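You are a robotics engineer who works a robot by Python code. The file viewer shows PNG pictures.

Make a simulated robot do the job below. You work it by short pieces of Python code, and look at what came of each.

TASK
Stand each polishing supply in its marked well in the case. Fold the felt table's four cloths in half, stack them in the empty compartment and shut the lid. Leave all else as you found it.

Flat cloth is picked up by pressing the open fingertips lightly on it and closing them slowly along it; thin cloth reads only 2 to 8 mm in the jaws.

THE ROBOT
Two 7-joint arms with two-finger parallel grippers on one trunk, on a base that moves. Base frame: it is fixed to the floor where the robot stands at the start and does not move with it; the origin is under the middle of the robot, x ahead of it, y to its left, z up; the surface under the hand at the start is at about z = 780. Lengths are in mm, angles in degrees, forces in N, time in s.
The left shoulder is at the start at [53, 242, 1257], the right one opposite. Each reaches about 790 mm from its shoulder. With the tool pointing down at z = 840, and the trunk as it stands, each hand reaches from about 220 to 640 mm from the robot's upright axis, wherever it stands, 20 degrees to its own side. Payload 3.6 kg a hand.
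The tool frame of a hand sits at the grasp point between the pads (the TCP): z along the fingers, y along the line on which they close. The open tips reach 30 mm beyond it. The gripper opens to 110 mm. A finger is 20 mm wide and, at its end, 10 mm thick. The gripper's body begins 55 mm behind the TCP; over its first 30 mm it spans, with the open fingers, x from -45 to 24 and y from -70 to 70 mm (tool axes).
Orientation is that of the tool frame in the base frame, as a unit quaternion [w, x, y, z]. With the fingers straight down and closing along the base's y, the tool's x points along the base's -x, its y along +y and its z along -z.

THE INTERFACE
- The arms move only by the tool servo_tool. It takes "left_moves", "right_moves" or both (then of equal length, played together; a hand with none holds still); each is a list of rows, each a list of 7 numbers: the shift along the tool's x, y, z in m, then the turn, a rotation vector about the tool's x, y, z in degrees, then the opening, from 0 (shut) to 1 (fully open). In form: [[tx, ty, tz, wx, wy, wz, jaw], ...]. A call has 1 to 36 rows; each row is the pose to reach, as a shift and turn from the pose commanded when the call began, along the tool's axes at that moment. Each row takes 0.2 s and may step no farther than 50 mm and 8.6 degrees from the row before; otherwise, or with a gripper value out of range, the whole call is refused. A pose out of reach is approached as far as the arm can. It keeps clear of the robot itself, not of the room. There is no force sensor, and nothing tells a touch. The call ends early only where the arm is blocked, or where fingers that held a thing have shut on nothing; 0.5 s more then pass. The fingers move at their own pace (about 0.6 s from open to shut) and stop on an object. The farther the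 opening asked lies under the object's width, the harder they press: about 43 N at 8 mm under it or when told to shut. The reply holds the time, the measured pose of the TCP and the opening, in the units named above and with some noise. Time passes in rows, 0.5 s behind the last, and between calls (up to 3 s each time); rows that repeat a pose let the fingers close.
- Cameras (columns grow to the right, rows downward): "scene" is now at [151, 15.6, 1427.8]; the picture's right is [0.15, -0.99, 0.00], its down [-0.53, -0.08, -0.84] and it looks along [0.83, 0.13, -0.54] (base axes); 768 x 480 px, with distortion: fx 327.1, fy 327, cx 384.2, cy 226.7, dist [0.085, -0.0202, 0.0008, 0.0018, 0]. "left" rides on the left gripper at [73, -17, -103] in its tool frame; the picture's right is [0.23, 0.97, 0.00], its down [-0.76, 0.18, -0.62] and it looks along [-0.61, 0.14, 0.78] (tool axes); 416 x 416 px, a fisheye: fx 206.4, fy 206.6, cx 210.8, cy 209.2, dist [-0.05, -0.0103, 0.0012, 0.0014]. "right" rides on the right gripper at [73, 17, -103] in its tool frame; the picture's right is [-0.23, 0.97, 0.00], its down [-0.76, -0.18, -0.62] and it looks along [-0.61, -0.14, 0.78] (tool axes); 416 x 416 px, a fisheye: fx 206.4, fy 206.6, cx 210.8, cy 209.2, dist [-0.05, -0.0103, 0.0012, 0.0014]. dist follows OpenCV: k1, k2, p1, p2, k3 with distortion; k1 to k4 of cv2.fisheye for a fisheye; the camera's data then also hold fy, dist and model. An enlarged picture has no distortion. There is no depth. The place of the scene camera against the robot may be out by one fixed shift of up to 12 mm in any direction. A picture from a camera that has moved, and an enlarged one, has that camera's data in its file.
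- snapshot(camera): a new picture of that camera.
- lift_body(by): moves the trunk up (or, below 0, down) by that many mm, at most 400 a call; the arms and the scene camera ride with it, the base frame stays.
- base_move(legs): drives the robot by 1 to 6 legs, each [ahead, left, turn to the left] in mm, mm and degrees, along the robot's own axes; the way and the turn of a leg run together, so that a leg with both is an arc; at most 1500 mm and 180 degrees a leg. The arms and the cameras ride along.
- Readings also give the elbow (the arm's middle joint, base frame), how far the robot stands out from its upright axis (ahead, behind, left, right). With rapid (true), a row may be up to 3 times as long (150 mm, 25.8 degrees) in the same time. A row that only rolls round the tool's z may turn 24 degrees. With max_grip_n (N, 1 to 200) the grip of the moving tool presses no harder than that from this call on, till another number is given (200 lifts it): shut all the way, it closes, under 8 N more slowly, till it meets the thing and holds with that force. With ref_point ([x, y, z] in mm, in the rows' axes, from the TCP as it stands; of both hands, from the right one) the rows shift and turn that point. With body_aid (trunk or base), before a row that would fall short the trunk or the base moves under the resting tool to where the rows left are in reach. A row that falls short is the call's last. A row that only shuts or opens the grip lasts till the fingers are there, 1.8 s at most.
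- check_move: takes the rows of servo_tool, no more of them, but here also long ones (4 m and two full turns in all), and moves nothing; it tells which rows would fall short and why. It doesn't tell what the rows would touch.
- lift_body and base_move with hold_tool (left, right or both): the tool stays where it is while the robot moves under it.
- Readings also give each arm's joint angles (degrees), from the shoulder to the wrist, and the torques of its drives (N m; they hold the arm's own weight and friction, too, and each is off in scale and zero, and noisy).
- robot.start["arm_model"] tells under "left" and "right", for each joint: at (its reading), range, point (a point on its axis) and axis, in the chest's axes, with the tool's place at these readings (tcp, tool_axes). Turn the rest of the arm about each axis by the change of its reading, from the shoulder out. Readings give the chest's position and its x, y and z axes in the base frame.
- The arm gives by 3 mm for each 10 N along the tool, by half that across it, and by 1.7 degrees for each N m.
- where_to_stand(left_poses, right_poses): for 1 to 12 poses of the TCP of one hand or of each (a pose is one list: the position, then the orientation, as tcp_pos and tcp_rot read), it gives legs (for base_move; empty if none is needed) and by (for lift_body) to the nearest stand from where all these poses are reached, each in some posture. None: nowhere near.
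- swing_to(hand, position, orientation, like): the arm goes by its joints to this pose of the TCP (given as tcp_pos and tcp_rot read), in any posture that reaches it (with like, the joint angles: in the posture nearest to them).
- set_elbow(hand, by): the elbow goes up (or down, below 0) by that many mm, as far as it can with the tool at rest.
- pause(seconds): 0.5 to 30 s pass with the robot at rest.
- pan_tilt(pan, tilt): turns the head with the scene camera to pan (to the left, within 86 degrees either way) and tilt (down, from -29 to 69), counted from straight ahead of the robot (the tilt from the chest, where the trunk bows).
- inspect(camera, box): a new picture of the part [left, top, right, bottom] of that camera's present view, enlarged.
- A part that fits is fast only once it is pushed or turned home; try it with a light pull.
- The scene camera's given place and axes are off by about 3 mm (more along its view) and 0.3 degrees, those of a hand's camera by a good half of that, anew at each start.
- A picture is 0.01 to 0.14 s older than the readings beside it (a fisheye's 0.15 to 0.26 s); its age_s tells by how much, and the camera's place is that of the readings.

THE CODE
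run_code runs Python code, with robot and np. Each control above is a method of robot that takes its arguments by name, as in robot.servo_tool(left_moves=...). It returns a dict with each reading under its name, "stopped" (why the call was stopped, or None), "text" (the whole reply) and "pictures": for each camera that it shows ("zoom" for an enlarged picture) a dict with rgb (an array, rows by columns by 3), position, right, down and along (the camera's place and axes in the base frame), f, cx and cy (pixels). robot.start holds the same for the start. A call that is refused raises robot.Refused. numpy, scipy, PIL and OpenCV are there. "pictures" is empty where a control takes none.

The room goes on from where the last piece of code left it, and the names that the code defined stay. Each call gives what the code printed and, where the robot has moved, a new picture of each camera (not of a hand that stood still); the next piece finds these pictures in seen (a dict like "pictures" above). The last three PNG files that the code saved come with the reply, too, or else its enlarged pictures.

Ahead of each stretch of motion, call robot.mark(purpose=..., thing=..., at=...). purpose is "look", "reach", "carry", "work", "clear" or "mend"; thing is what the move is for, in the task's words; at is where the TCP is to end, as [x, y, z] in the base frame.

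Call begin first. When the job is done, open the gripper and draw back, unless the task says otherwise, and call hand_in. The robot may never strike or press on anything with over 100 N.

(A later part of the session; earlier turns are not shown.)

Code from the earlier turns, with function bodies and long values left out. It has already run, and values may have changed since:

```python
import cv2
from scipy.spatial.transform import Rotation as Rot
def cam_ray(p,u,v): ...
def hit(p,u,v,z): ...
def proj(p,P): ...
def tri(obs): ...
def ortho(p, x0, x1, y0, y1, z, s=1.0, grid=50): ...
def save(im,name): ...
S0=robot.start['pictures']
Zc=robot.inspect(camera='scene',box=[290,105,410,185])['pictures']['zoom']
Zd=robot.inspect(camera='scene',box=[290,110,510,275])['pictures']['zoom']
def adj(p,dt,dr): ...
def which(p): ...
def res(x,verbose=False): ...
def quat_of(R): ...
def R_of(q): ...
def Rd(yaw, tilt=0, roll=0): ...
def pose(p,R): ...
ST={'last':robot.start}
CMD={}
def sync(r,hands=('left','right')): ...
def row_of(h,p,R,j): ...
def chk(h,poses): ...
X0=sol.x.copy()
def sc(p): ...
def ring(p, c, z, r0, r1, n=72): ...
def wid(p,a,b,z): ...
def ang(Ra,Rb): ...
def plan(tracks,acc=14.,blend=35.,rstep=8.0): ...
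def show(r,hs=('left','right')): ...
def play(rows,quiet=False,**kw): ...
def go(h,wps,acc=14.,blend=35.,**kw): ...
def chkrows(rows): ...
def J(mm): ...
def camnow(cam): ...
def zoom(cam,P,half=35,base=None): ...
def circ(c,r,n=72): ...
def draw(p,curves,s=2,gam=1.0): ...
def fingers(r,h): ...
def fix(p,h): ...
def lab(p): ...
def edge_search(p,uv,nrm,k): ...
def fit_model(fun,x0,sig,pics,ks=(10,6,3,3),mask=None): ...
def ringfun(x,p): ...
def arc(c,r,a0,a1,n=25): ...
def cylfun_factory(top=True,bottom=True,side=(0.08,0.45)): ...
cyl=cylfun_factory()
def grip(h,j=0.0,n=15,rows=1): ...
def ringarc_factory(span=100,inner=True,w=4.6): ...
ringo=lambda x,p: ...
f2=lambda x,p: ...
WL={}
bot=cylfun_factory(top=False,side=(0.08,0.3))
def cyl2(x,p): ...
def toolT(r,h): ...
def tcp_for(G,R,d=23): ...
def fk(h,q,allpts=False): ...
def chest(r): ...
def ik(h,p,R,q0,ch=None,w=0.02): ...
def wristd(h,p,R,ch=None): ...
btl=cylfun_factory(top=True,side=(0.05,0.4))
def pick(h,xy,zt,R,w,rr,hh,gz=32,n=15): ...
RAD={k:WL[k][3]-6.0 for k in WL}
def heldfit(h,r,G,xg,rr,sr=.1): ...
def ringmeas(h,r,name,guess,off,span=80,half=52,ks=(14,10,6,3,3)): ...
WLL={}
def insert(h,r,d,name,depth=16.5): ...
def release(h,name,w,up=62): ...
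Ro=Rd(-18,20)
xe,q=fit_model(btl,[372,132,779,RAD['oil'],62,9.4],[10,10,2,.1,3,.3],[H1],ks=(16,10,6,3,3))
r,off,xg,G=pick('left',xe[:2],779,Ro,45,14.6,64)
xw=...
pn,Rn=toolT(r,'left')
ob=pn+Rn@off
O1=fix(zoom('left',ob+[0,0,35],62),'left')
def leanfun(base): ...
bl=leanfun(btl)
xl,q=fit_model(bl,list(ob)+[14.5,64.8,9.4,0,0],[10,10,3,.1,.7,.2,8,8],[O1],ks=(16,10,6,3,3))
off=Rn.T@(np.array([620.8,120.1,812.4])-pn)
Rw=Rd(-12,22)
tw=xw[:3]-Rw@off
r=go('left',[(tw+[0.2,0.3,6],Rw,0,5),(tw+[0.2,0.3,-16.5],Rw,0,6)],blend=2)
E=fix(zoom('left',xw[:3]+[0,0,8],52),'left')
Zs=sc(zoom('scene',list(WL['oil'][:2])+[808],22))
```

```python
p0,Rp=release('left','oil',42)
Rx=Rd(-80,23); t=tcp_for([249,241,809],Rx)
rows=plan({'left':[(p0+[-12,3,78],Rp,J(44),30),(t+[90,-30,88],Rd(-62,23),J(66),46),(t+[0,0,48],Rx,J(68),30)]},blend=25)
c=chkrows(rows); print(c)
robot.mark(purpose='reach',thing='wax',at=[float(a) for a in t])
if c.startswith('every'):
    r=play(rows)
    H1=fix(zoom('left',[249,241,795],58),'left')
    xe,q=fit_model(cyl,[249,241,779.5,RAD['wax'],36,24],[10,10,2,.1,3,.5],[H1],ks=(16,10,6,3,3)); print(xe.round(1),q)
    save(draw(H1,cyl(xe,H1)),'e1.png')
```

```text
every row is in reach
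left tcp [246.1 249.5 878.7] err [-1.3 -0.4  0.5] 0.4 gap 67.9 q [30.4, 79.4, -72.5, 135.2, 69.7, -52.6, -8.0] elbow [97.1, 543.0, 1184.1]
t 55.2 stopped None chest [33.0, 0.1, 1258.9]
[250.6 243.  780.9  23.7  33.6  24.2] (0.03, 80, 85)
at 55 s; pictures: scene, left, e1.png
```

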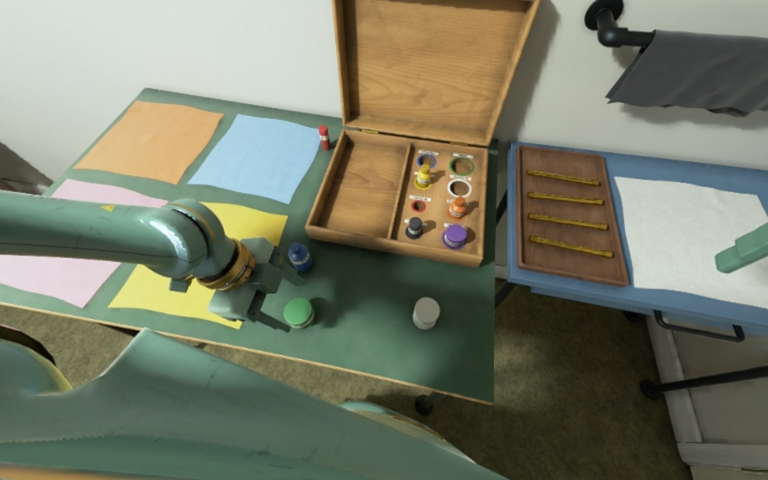

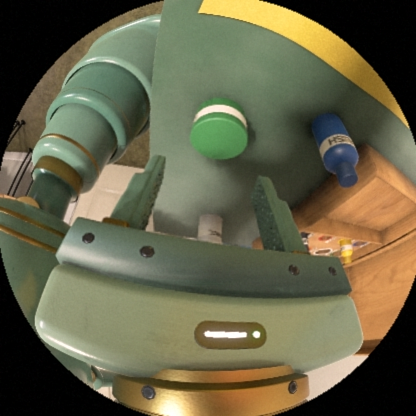

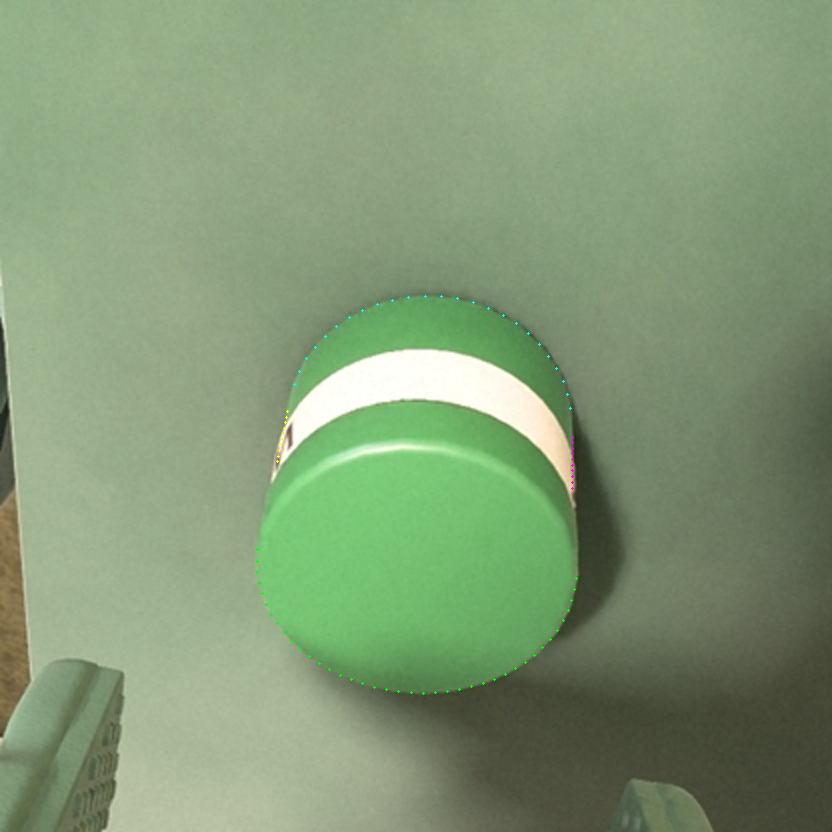

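```python
r,off,xg,G=pick('left',[250.6,242.6],780,Rx,62,23.7,35,gz=29)
off=heldfit('left',r,G,xg,RAD['wax'])
save(draw(G,bot(xg,G)),'e1.png')
if 43<r['left_finger_gap']<50:
    p0=CMD['left'][0].copy(); Rw=Rd(-15,23)
    W_=np.array([700.3,48,801.3]); tw=W_+[0,0,10]-Rw@off
    robot.mark(purpose='carry',thing='wax',at=[float(a) for a in tw-[0,0,27]])
    rows=plan({'left':[(p0+[0,0,50],Rx,0,25),([370,160,925],Rd(-52,23),0,46),([530,95,935],Rw,0,46)]},blend=25)
    c=chkrows(rows); print(c)
    if c.startswith('every'):
        r=play(rows)
        r=robot.lift_body(by=-170,hold_tool='left'); ST['last']=r; print(r['text']); sync(r)
```

```text
left tcp [248.8 250.2 831.4] err [-0.2 -1.3  1.2] 0.2 gap 48.0 q [27.2, 73.9, -74.2, 126.8, 65.6, -48.3, -11.7] elbow [102.0, 534.0, 1154.9]
t 58.0 stopped None chest [33.1, 0.1, 1258.9]
held [250.9 240.4 778.9  24.3  35.   20. ] (0.11, 42, 45) r from gap 24.35
off [11.5  0.4 52.2]
held [250.1 243.1 781.5  23.7  35.   20. ] (0.09, 42, 45) off [13.   0.  48.7]
every row is in reach
left tcp [529.5  94.3 936. ] err [-0.5 -0.7  1. ] 0.4 gap 48.0 q [58.6, 25.5, -67.0, 95.1, 70.6, -97.3, 75.7] elbow [295.1, 352.1, 1091.1]
t 61.1 stopped None chest [33.4, -0.2, 1258.0]
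clock: 64.1
left_tcp_pos: [529.5, 94.2, 936.8]
left_tcp_rot: [0.201, 0.127, 0.971, -0.027]
left_finger_gap: 48.0
left_joint angles: [87.1, 30.0, -64.2, 115.4, 105.3, -125.1, 103.7]
left_joint torques: [14.0, 0.74, 6.46, 0.83, -0.4, -0.13, -0.03]
left_elbow: [384.1, 374.9, 1010.1]
right_tcp_pos: [399.7, -281.0, 921.1]
right_tcp_rot: [-0.001, -0.002, 1.0, -0.002]
right_finger_gap: 53.0
right_joint angles: [114.8, 69.6, -95.2, 132.9, -120.4, 111.0, -153.0]
right_joint torques: [10.0, -2.01, 6.41, -0.29, 0.05, -0.01, -0.1]
right_elbow: [244.2, -524.0, 1105.1]
trunk travel left (down, up): [-202.0, 561.0]
robot x, y, heading: [0.3, -3.5, -0.1]
stands out: [560.0, 270.0, 440.0, 590.0]
chest position: [90.8, -0.2, 1087.4]
chest axes: [[0.968, 0.0, -0.2509], [0.0, 1.0, 0.0002], [0.2509, -0.0002, 0.968]]
head pan, tilt: [20.0, 57.9]
at 64 s; pictures: scene, right, left, e1.png
```

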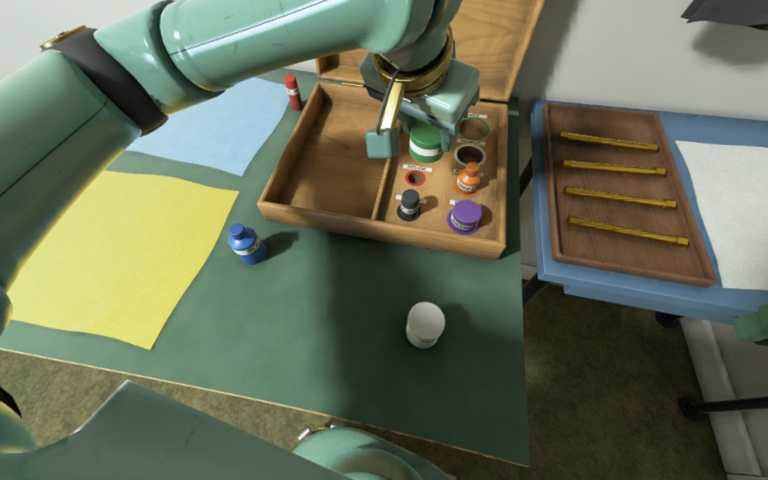

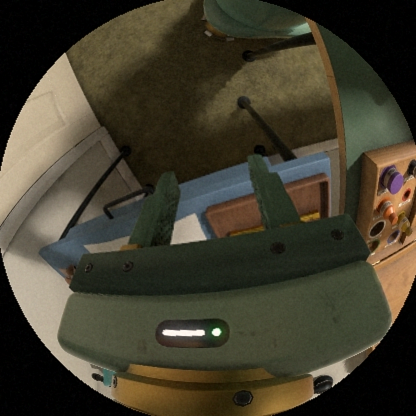

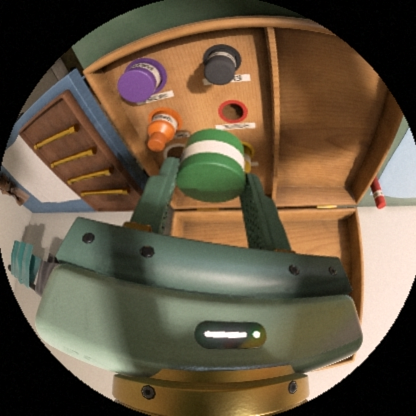

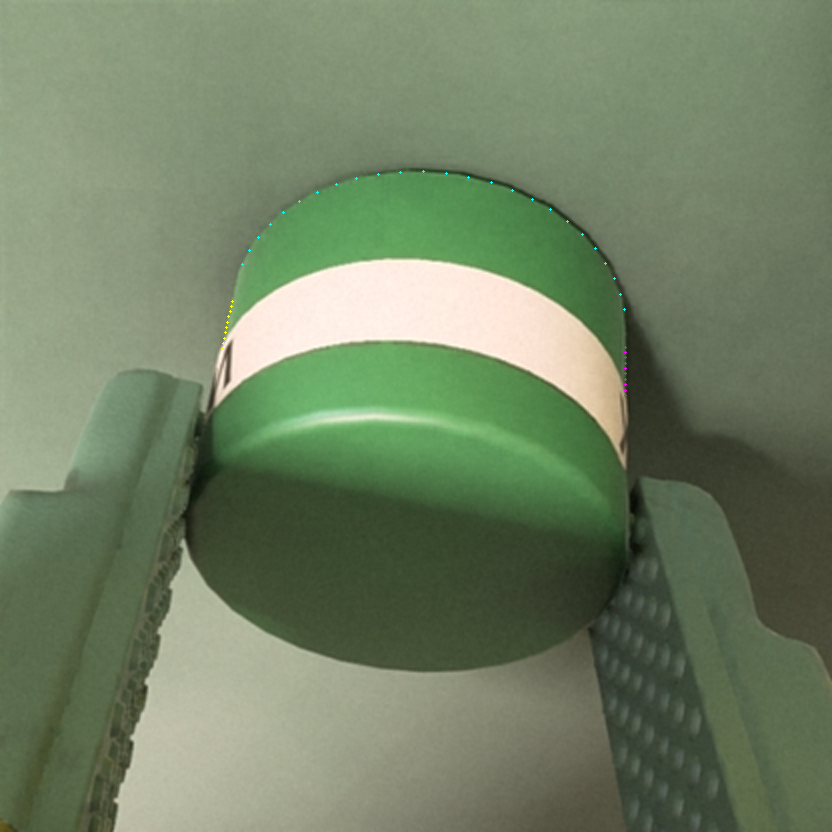

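```python
off=np.array([12.5,0.1,49.9]); RAD['wax']=23.9
Rw=Rd(-10,23); tw=W_+[0,0,10]-Rw@off
rows=plan({'left':[(tw+[-15,4,58],Rw,0,46),(tw,Rw,0,20)]},blend=22)
c=chkrows(rows); print(c)
if c.startswith('every'):
    r=play(rows)
    xw,d,P,im=ringmeas('left',r,'wax',W_,off,span=75,half=60)
    cl=leanfun(cyl); pn,Rn=toolT(r,'left'); ob=pn+Rn@off
    xl,q=fit_model(cl,list(ob)+[23.9,33.9,24.4,0,0],[10,10,3,.05,.3,.1,8,8],[P],ks=(8,6,3,3)); print(xl.round(1),q)
    save(np.hstack([im,draw(P,cl(xl,P))]),'e4.png')
```

```text
every row is in reach
left tcp [691.8  48.8 860.2] err [-0.6 -0.5 -1.9] 0.2 gap 48.0 q [83.8, 6.7, -60.2, 62.8, 76.6, -101.8, 67.7] elbow [407.0, 253.2, 986.9]
t 66.4 stopped None chest [90.4, -0.2, 1088.7]
ring [701.5  46.3 801.6  29.7] (0.01, 50, 50) obj [699.5  47.6 809.4] d [ 1.9 -1.3 -7.8]
[700.7  48.4 809.5  23.9  33.8  24.4   0.3   1.1] (0.39, 73, 85)
at 66 s; pictures: scene, left, e4.png
```

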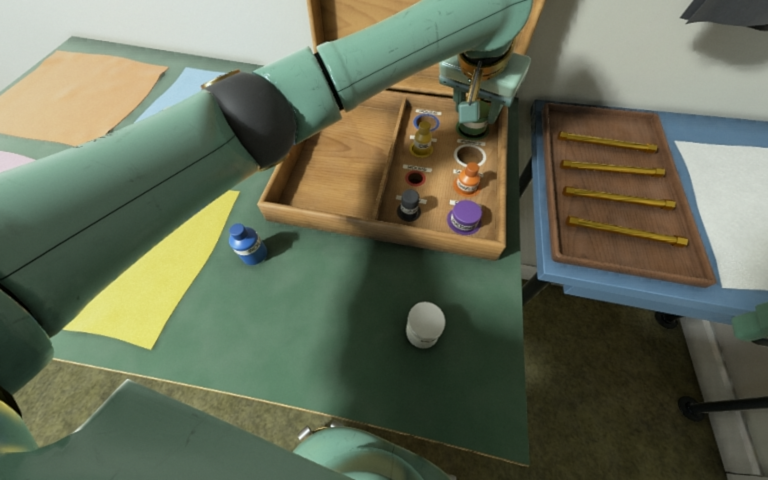

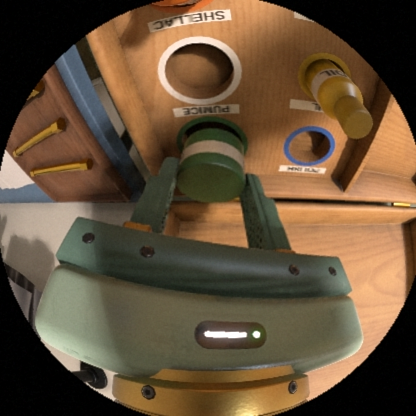

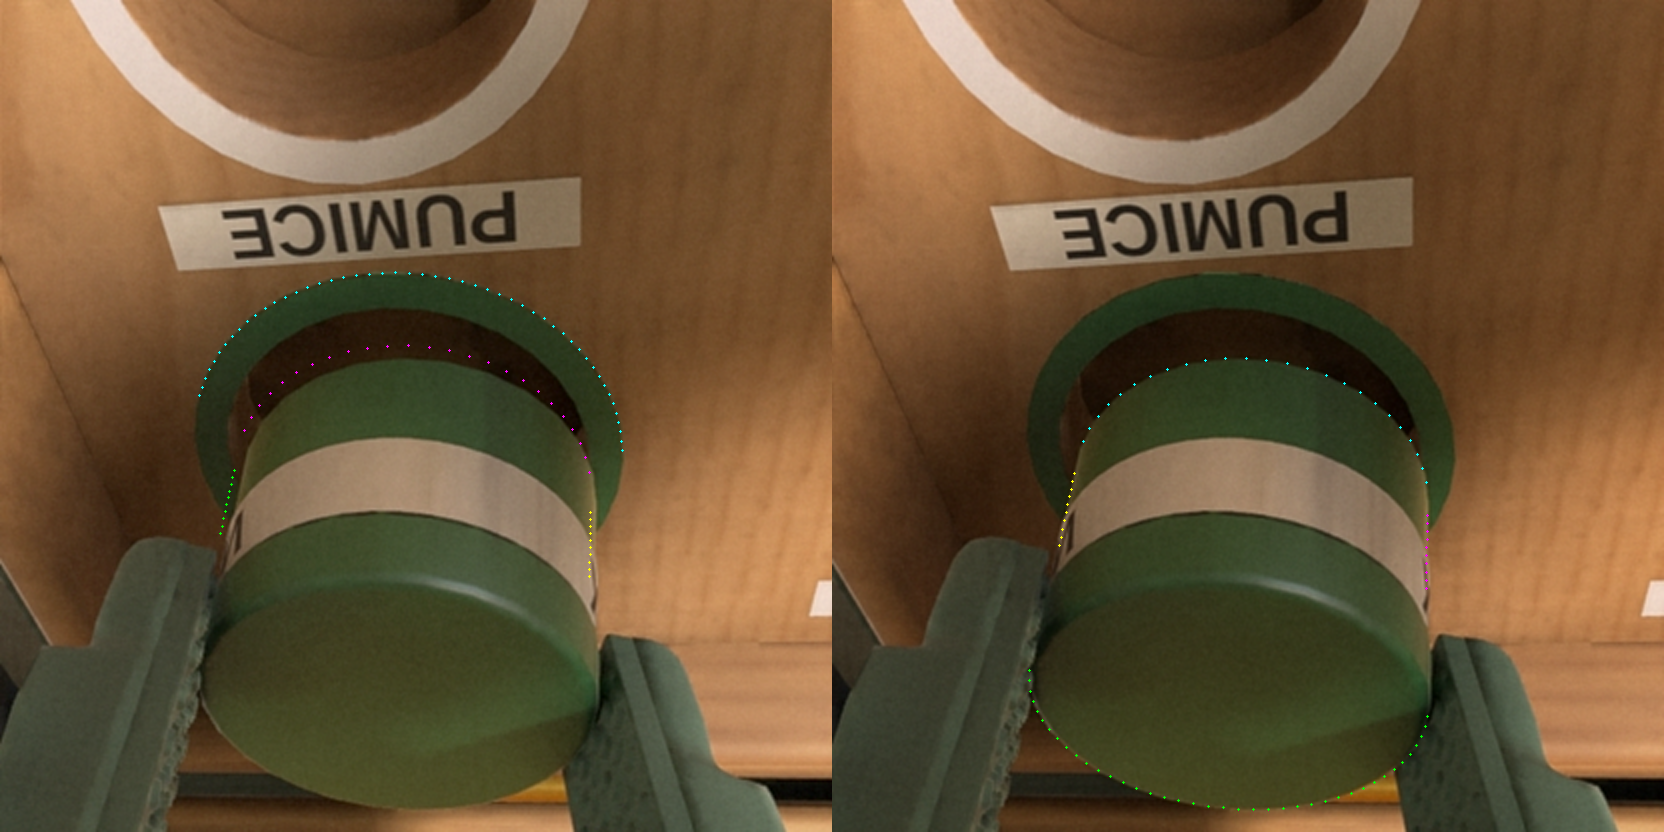

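```python
dW=xw[:2]-WL['wax'][:2]; print(dW)
for k in('pumice','polish'):
    g=[WL[k][0]+dW[0],WL[k][1]+dW[1],801]
    Pk=fix(zoom('left',g,55 if k=='pumice' else 35),'left')
    x,q=fit_model(ringo,g+[WL[k][3]],[10,10,4,.03],[Pk],ks=(12,8,5,3,3)); print(k,x.round(1),q,(x[:2]-WL[k][:2]).round(1)); WLL[k]=x
rr_=robot.snapshot(camera='left'); print(rr_.get('left_tcp_pos'))
d=xw[:3]-xl[:3]; print(d)
r=insert('left',r,d+[0.2,0.3,0],'wax',depth=15.5)
```

```text
[5.98768377 1.08944992]
pumice [635.   35.  801.2  27. ] (0.01, 72, 72) [6.9 0.1]
polish [688.  129.  801.9  24. ] (0.07, 72, 72) [4.7 0.9]
None
[ 0.78039325 -2.17860546 -7.97907157]
left tcp [692.5  47.  838.5] err [-0.3  0.1  1.8] 0.1 gap 48.0 q [81.9, 6.1, -61.0, 61.3, 73.5, -98.0, 65.9] elbow [404.1, 250.0, 978.0]
t 67.7 stopped None chest [89.7, -0.2, 1088.9]
at 68 s; pictures: scene, left, ins.png
```

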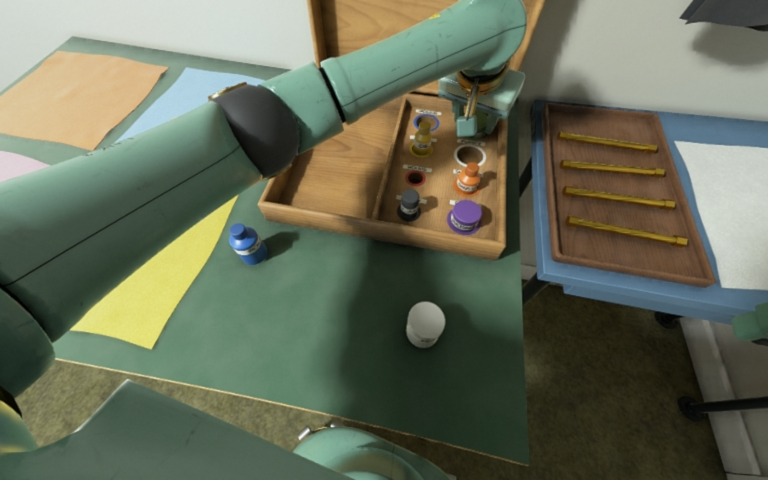

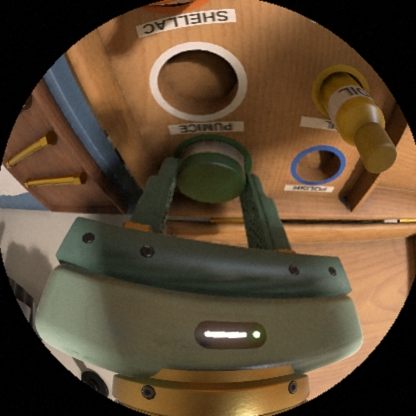

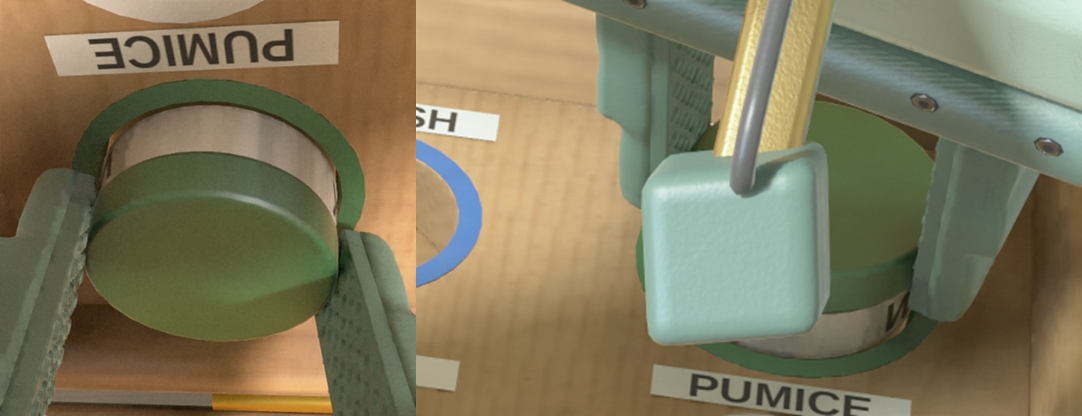

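```python
p0,Rp=release('left','wax',56)
Rq=Rd(-92,13); t=tcp_for([350,291,813],Rq)
rows=plan({'left':[(p0+[-14,3,75],Rp,J(57),30),(t+[110,-30,88],Rd(-70,14),J(56),46),(t+[0,0,68],Rq,J(54),30)]},blend=25)
c=chkrows(rows); print(c)
robot.mark(purpose='reach',thing='polish',at=[float(a) for a in t])
if c.startswith('every'):
    r=play(rows)
    H1=fix(zoom('left',[350,291,808],58),'left')
    xe,q=fit_model(btl,[350,291,780,RAD['polish'],69,9.4],[10,10,2,.1,3,.3],[H1],ks=(16,10,6,3,3)); print(xe.round(1),q)
    save(draw(H1,btl(xe,H1)),'e1.png')
```

```text
every row is in reach
left tcp [350.4 296.6 903.7] err [0.2 0.4 0.3] 0.2 gap 53.0 q [47.8, 84.1, -29.8, 139.9, 130.5, -103.9, -6.4] elbow [155.8, 551.0, 1059.1]
t 72.0 stopped None chest [90.1, -0.0, 1088.4]
[346.4 292.  781.   18.   70.    9.3] (0.02, 85, 85)
at 72 s; pictures: scene, left, e1.png
```

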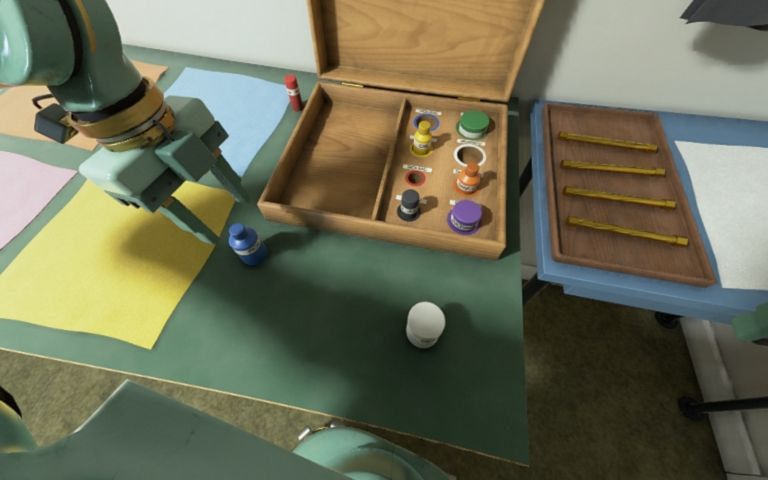

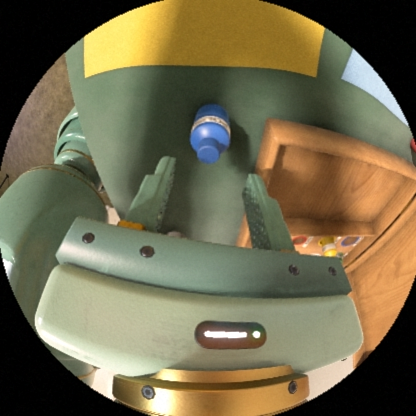

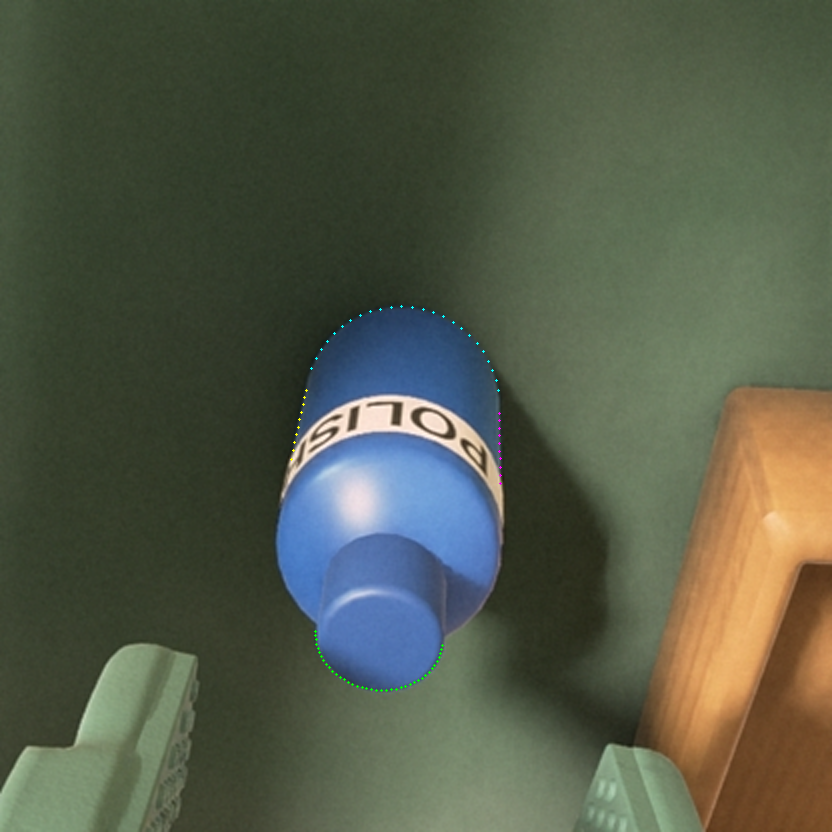

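```python
r,off,xg,G=pick('left',xe[:2],781,Rq,52,18,70,gz=33)
off=heldfit('left',r,G,xg,RAD['polish'])
if 31<r['left_finger_gap']<38:
    p0=CMD['left'][0].copy(); Rw=Rd(-30,13)
    W_=np.array([688,129,801.8]); tw=W_+[0,0,10]-Rw@off
    robot.mark(purpose='carry',thing='polish',at=[float(a) for a in tw-[0,0,26]])
    rows=plan({'left':[(p0+[0,0,80],Rq,0,35),([560,225,920],Rd(-50,13),0,46),(tw+[0,0,52],Rw,0,46),(tw,Rw,0,20)]},blend=22)
    c=chkrows(rows); print(c)
    if c.startswith('every'):
        r=play(rows)
        xw,d,P,im=ringmeas('left',r,'polish',W_,off,half=62)
        pn,Rn=toolT(r,'left'); ob=pn+Rn@off
        O1=fix(zoom('left',ob+[0,0,38],64),'left')
        xl,q=fit_model(bl,list(ob)+[RAD['polish'],70,9.3,0,0],[10,10,3,.05,.4,.1,8,8],[O1],ks=(14,8,6,3,3)); print(xl.round(1),q)
        save(np.hstack([im,draw(O1,bl(xl,O1))]),'e4.png')
```

```text
left tcp [346.6 297.9 837.1] err [0.  0.7 0.7] 0.5 gap 33.9 q [37.3, 83.7, -34.9, 138.7, 113.4, -91.8, -13.8] elbow [151.1, 550.1, 1046.2]
t 75.4 stopped None chest [90.1, -0.0, 1088.4]
held [345.8 292.8 783.3  17.4  70.   20. ] (0.03, 42, 45) r from gap 17.3
off [ 7.1 -0.1 53.6]
held [346.1 290.3 779.9  17.9  70.   20. ] (0.03, 43, 45) off [ 5.3  0.3 57.4]
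every row is in reach
left tcp [681.1 132.5 867.1] err [-0.1 -0.1 -1.8] 0.4 gap 33.9 q [84.0, 15.4, -54.4, 62.5, 93.5, -112.9, 43.2] elbow [403.1, 302.1, 992.9]
t 79.1 stopped None chest [90.5, -0.1, 1088.6]
ring [687.9 128.5 800.3  24. ] (0.0, 50, 50) obj [687.6 128.9 809.9] d [ 0.4 -0.4 -9.6]
[688.2 129.8 809.6  18.   70.1   9.2   1.2   2.4] (0.46, 79, 85)
at 79 s; pictures: scene, left, e4.png
```

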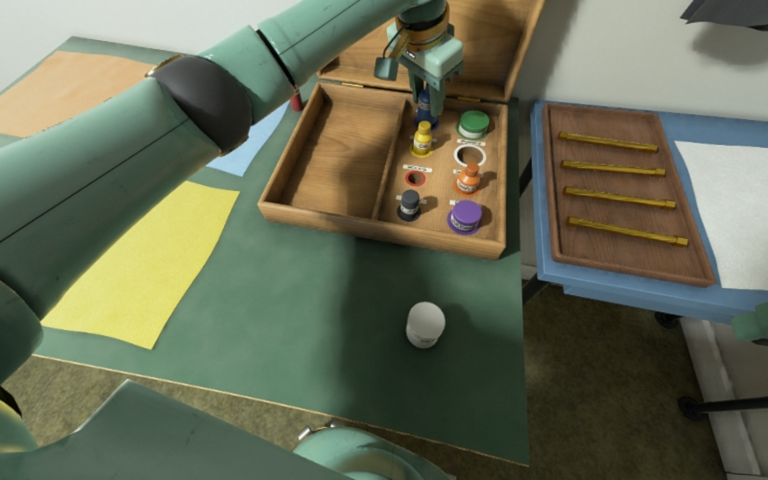

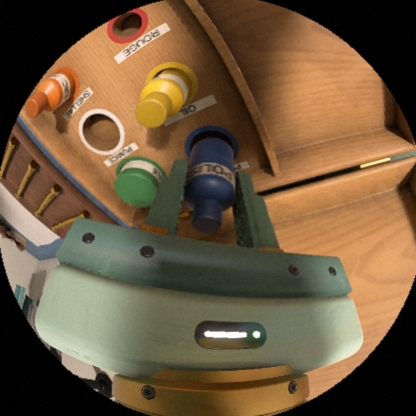

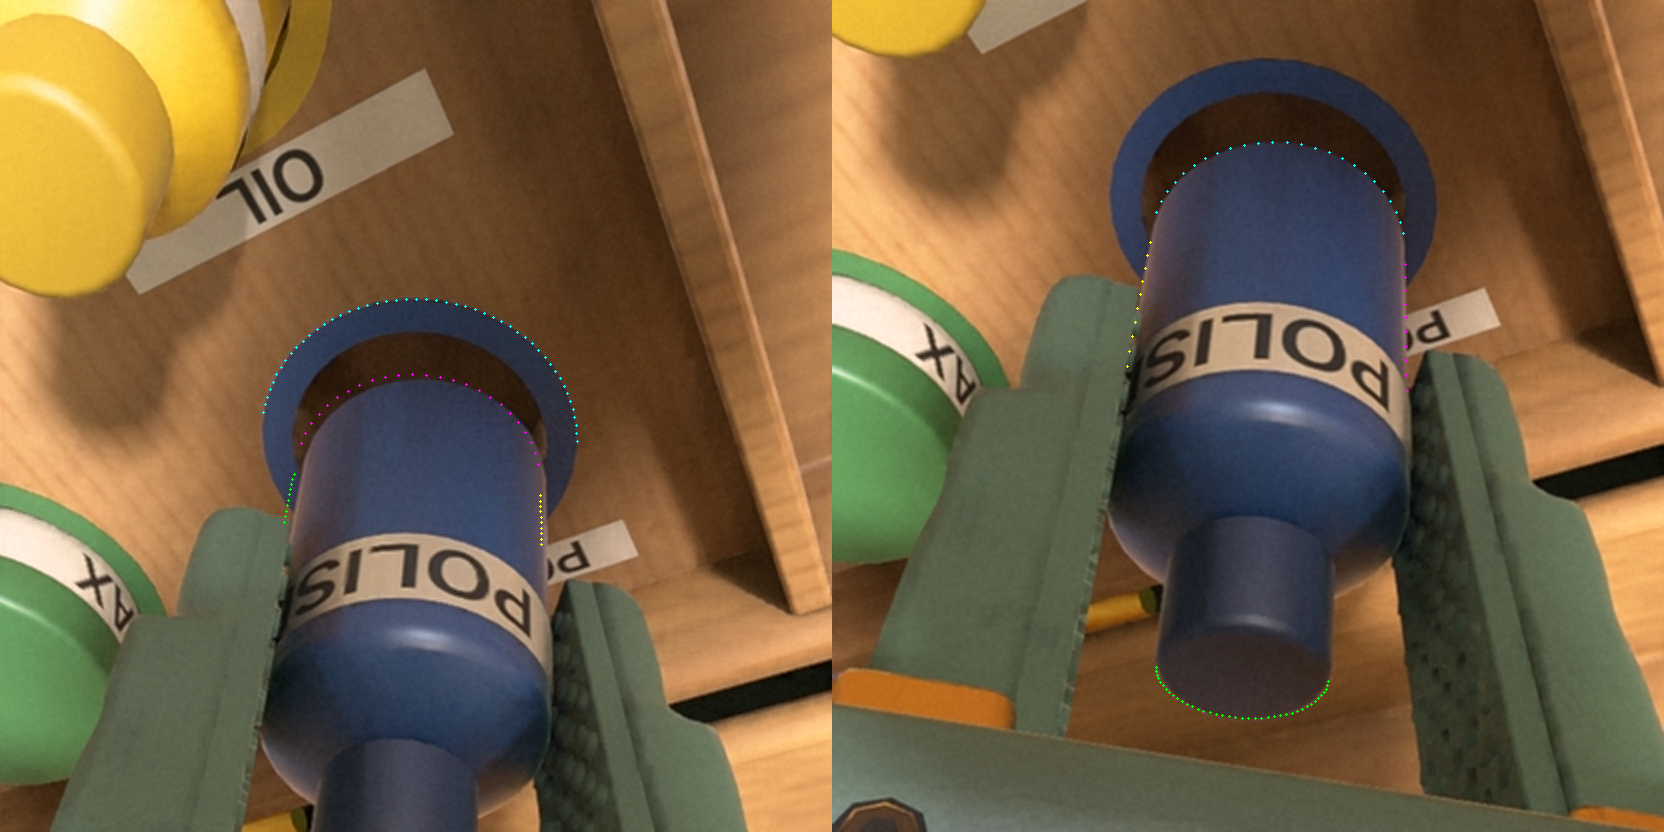

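```python
def insert2(h,r,obj,ring_,Rw,name,depth=15.5):
    pn,Rn=toolT(r,h); off=Rn.T@(np.array(obj)-pn); tw=np.array(ring_)-Rw@off
    r=go(h,[(tw+[0.1,0.2,6],Rw,0,5),(tw+[0.1,0.2,-depth],Rw,0,6)],blend=2)
    E=fix(zoom(h,np.array(ring_)+[0,0,8],55),h); Zs=sc(zoom('scene',list(WL[name][:2])+[808],26))
    save(np.hstack([draw(E,[],s=1,gam=.8),cv2.resize(draw(Zs,[],s=1,gam=.7),(666,416))]),'ins.png')
    return r
r=insert2('left',r,xl[:3],xw[:3],Rd(-30,15),'polish')
```

```text
left tcp [678.8 132.2 842.9] err [-0.  -0.3  1. ] 0.4 gap 33.9 q [80.5, 16.5, -54.4, 64.9, 89.1, -108.0, 41.2] elbow [395.8, 308.1, 975.9]
t 80.4 stopped None chest [90.1, -0.2, 1088.8]
at 80 s; pictures: scene, left, ins.png
```

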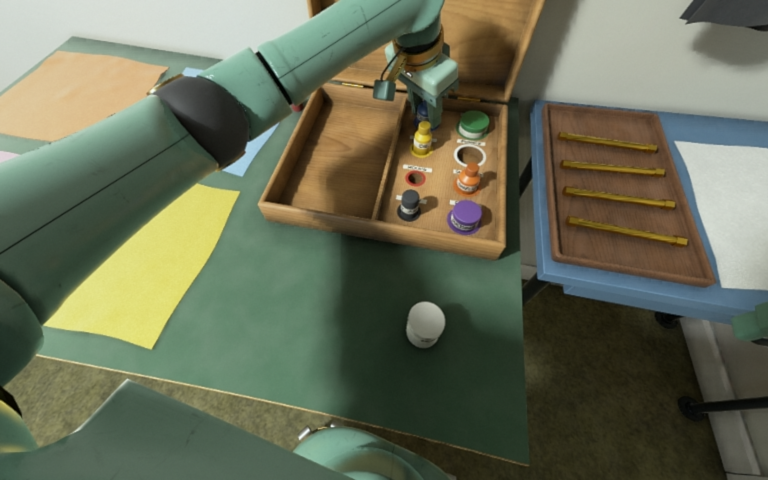

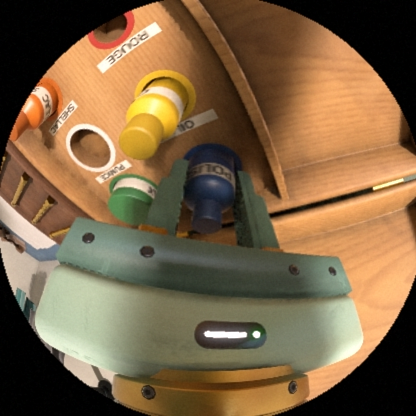

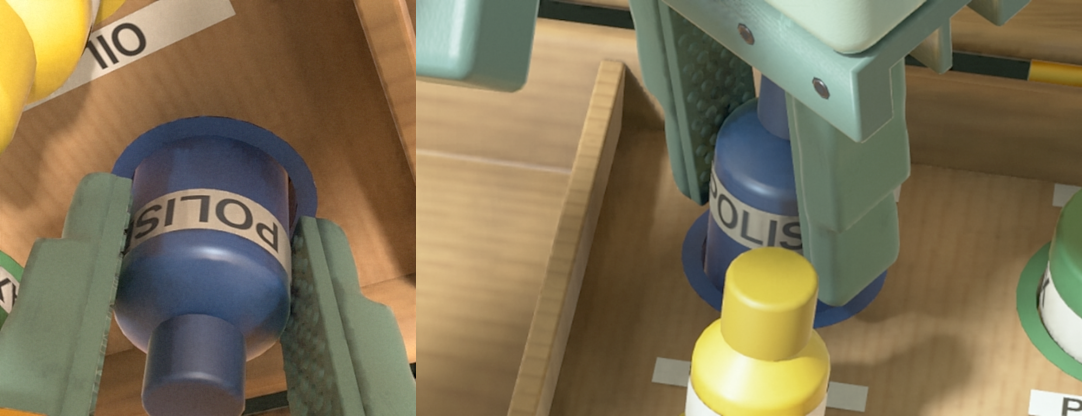

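```python
Zcs=sc(Zc); Zds=sc(Zd); S0s=sc(S0['scene'])
xr,q=fit_model(cyl,[660,380,781,10.8,60,10.9],[20,20,.1,.5,10,.5],[Zcs],ks=(25,14,8,4,3)); print('rouge',xr.round(1),q)
save(draw(Zcs,cyl(xr,Zcs),s=1),'e1.png')
for nm,(u,v) in dict(FL=(109,337),FR=(627,425),BL=(219,54),BR=(640,112),divF=(356,372),divB=(414,92),inFL=(125,333),inBL=(228,64)).items():
    print(nm,hit(Zds,u,v,821).round(0),hit(Zds,u,v,826).round(0))
print('bottom FL',hit(Zds,121,373,781).round(0),'bottom FR',hit(Zds,617,453,781).round(0))
print('floor FL',hit(Zds,143,337,787).round(0),'floor BL',hit(Zds,231,94,787).round(0),'floor BR',hit(Zds,406,118,787).round(0))
save(cv2.resize(S0['scene']['rgb'][155:320,255:465],None,fx=5,fy=5,interpolation=cv2.INTER_CUBIC),'lid0.png')
save(cv2.resize(S0['right']['rgb'][170:300,240:416],None,fx=5,fy=5,interpolation=cv2.INTER_CUBIC),'lid1.png')
```

```text
rouge [662.  387.2 781.   10.9  63.   10.6] (0.09, 85, 85)
FL [408. 309. 821.] [405. 307. 826.]
FR [463. -47. 821.] [460. -46. 826.]
BL [700. 354. 821.] [695. 351. 826.]
BR [753.  -1. 821.] [748.  -1. 826.]
divF [440. 136. 821.] [437. 135. 826.]
divB [713. 181. 821.] [707. 180. 826.]
inFL [414. 300. 821.] [412. 298. 826.]
inBL [691. 341. 821.] [686. 339. 826.]
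bottom FL [402. 306. 781.] bottom FR [462. -50. 781.]
floor FL [433. 302. 787.] floor BL [690. 342. 787.] floor BR [715. 187. 787.]
at 80 s; pictures: e1.png, lid0.png, lid1.png
```

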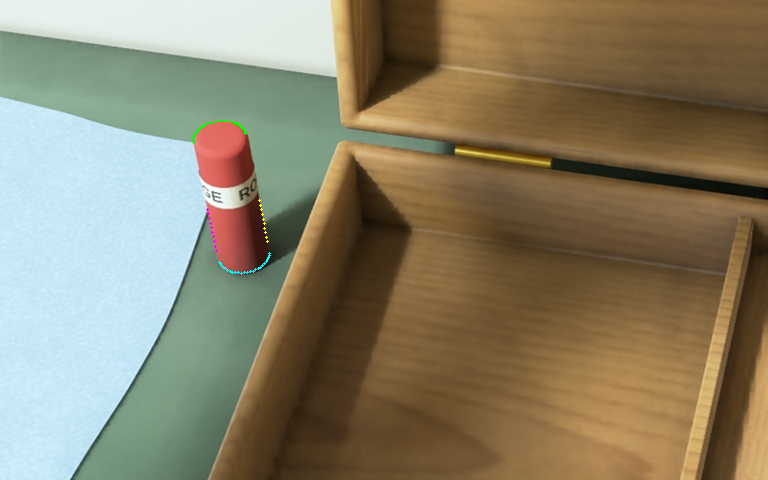

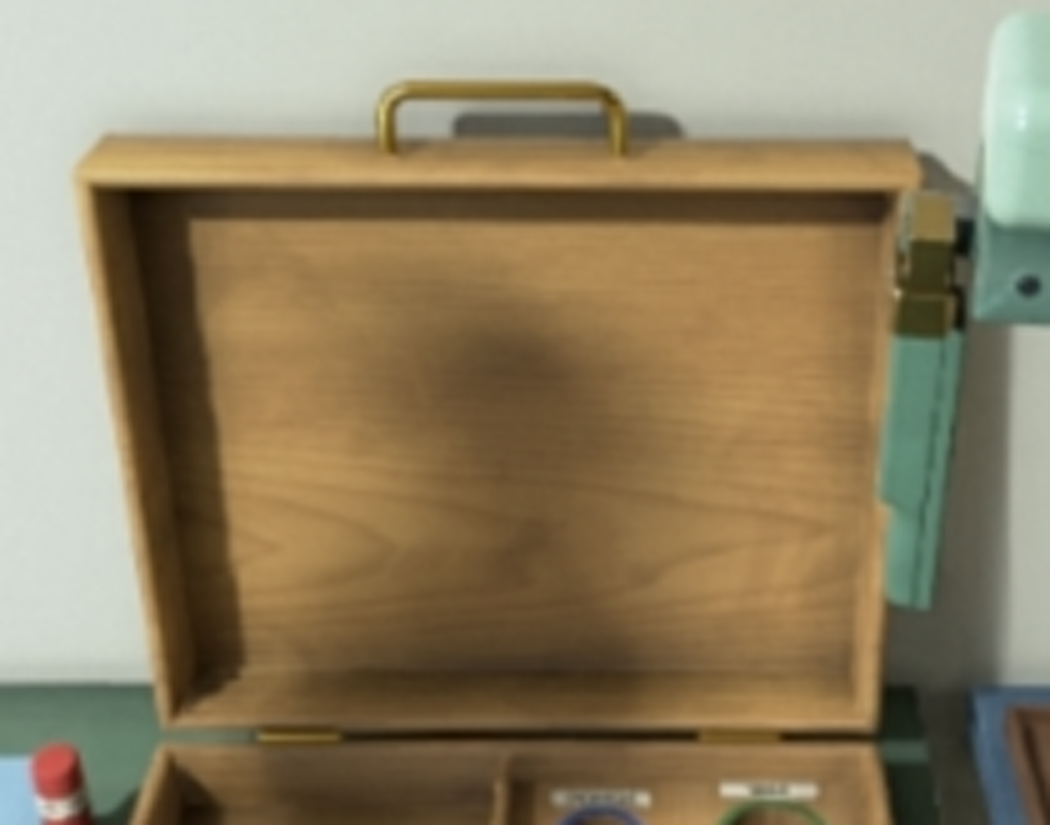

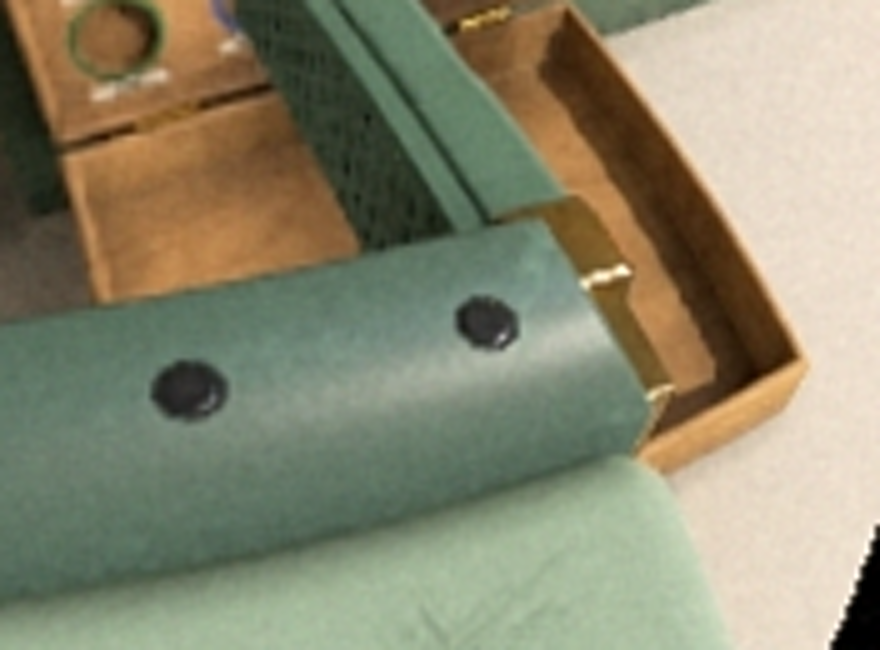

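```python
cu=np.array([np.cos(np.radians(8.7)),np.sin(np.radians(8.7)),0]); cv_=np.array([-cu[1],cu[0],0]); CO=np.array([404.5,307,0])
def uv_(P): return np.array([(P-CO)@cu,(P-CO)@cv_,P[2]])
def hitv(p,u,v,vv):
    o,d=cam_ray(p,u,v); s=(vv-(o-CO)@cv_)/(d@cv_); return o+s*d
for nm,(u,v,vv) in dict(lidrimTL=(77,175,0),lidbackTL=(105,133,0),lidrimBL=(163,724,0),caseBL=(163,745,0)).items():
    print(nm,uv_(hitv(S0s,255+(u+.5)/5-.5,155+(v+.5)/5-.5,vv)).round(0))
print(uv_(tri([(S0s,255+77/5-.4,155+175/5-.4),(adj(S0['right'],X0[12:15],np.radians(X0[15:18])),240+808/5-.4,170+362/5-.4)])[0]).round(0))
p0,Rp=release('left','polish',48)
Rr_=Rd(8.7,22); t=tcp_for([666,389,818],Rr_)
rows=plan({'left':[(p0+[-16,6,76],Rp,J(48),30),(t+[-22,-30,80],Rr_,J(42),46),(t+[-6,-1,56],Rr_,J(42),25)]},blend=22)
c=chkrows(rows); print(c)
robot.mark(purpose='reach',thing='rouge',at=[float(a) for a in t])
if c.startswith('every'):
    r=play(rows)
    H1=fix(zoom('left',[666,389,808],58),'left')
    xe,q=fit_model(cyl,[666,389,780,RAD['rouge'],63,10.6],[10,10,2,.1,3,.3],[H1],ks=(16,10,6,3,3)); print(xe.round(1),q)
    save(draw(H1,cyl(xe,H1)),'e1.png')
```

```text
lidrimTL [ 335.   -0. 1121.]
lidbackTL [ 377.   -0. 1121.]
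lidrimBL [297.   0. 839.]
caseBL [292.   0. 830.]
[ 341.    2. 1117.]
every row is in reach
left tcp [652.2 386.9 894.3] err [ 0.7  0.2 -1. ] 0.4 gap 42.1 q [76.0, 48.1, -46.4, 81.9, 90.5, -107.9, 64.6] elbow [315.7, 460.0, 995.0]
t 83.8 stopped None chest [90.4, 0.0, 1088.7]
[663.2 390.2 780.1  10.8  62.6  10.5] (0.04, 85, 85)
at 84 s; pictures: scene, left, e1.png
```

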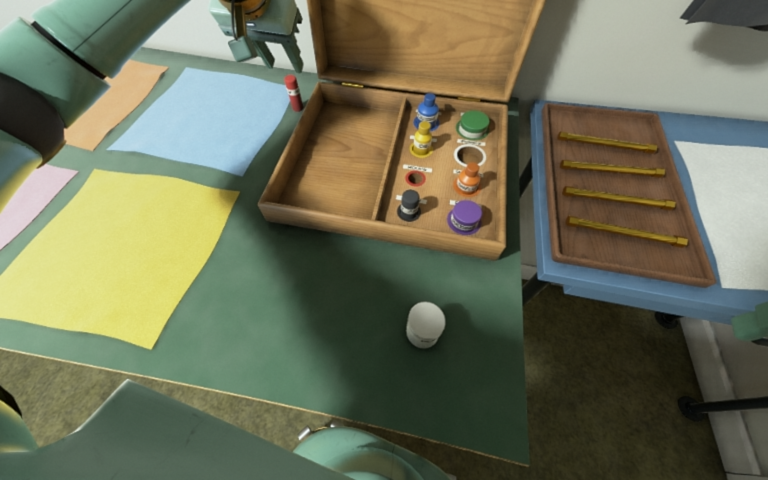

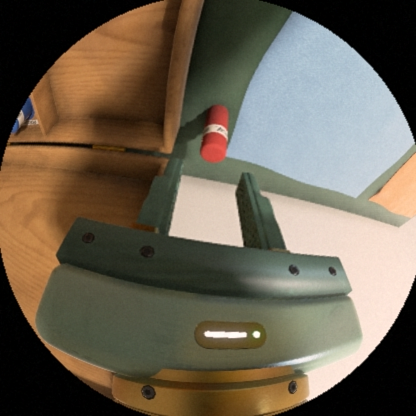

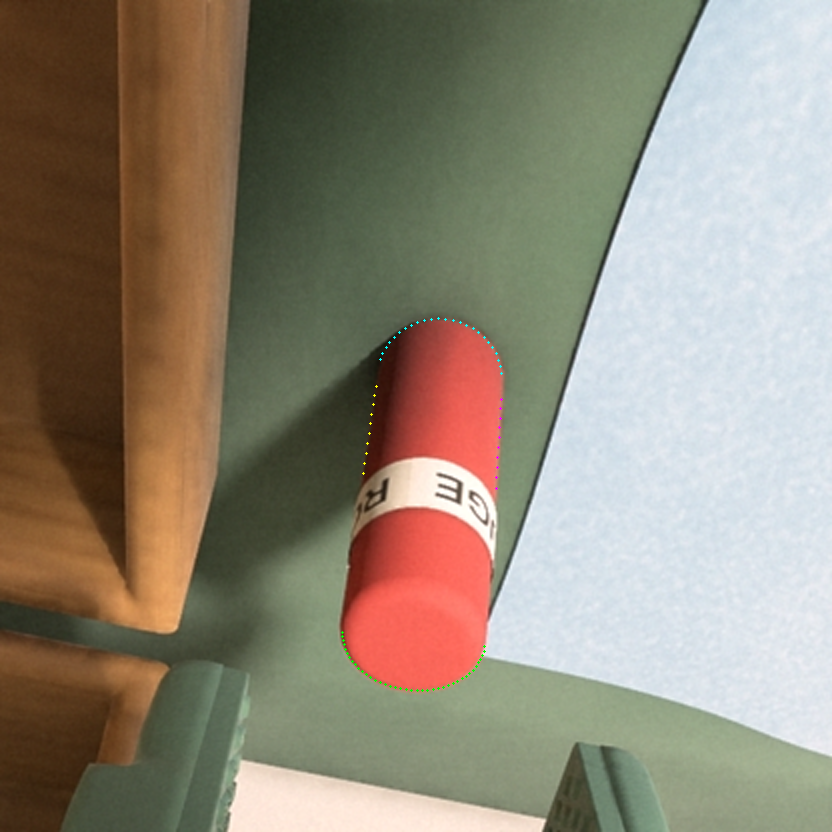

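```python
r,off,xg,G=pick('left',xe[:2]+np.array([1.5,0.4]),780,Rr_,36,10.8,62,gz=36)
off=heldfit('left',r,G,xg,RAD['rouge'])
if 17<r['left_finger_gap']<24:
    p0=CMD['left'][0].copy(); Rw=Rd(-32,22)
    W_=np.array([554,108,801]); tw=W_+[0,0,10]-Rw@off
    robot.mark(purpose='carry',thing='rouge',at=[float(a) for a in tw-[0,0,26]])
    rows=plan({'left':[(p0+[-12,-2,80],Rr_,0,35),(tw+[0,0,50],Rw,0,46),(tw,Rw,0,20)]},blend=22)
    c=chkrows(rows); print(c)
    if c.startswith('every'):
        r=play(rows)
        xw,d,P,im=ringmeas('left',r,'rouge',W_,off,half=50)
        pn,Rn=toolT(r,'left'); ob=pn+Rn@off
        O1=fix(zoom('left',ob+[0,0,34],62),'left')
        xl,q=fit_model(cl,list(ob)+[RAD['rouge'],62.6,10.5,0,0],[10,10,3,.05,.4,.1,8,8],[O1],ks=(14,8,6,3,3)); print(xl.round(1),q)
        save(np.hstack([im,draw(O1,cl(xl,O1))]),'e4.png')
```

```text
left tcp [656.  389.8 835.8] err [-0.1  0.5 -1.5] 0.4 gap 21.1 q [70.0, 46.7, -46.6, 78.9, 82.9, -98.4, 59.3] elbow [308.9, 454.2, 971.0]
t 86.7 stopped None chest [90.3, 0.0, 1088.7]
held [662.7 392.5 780.6  10.9  62.   20. ] (0.04, 41, 45) r from gap 10.9
off [14.1  1.3 53.8]
held [661.2 392.  782.2  10.8  62.   20. ] (0.02, 39, 45) off [14.9  1.  51.8]
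every row is in reach
left tcp [548.2 110.  863.4] err [-0.5 -0.1 -1.2] 0.7 gap 21.1 q [71.8, 31.6, -57.1, 109.6, 93.3, -113.9, 68.9] elbow [352.0, 384.0, 947.2]
t 90.0 stopped None chest [90.4, -0.1, 1088.6]
ring [553.4 108.1 801.5  16.8] (0.01, 50, 50) obj [552.9 108.1 809.8] d [ 0.5 -0.  -8.3]
[552.2 108.6 810.1  10.8  62.7  10.5   0.5   0.5] (0.04, 72, 80)
at 90 s; pictures: scene, left, e4.png
```

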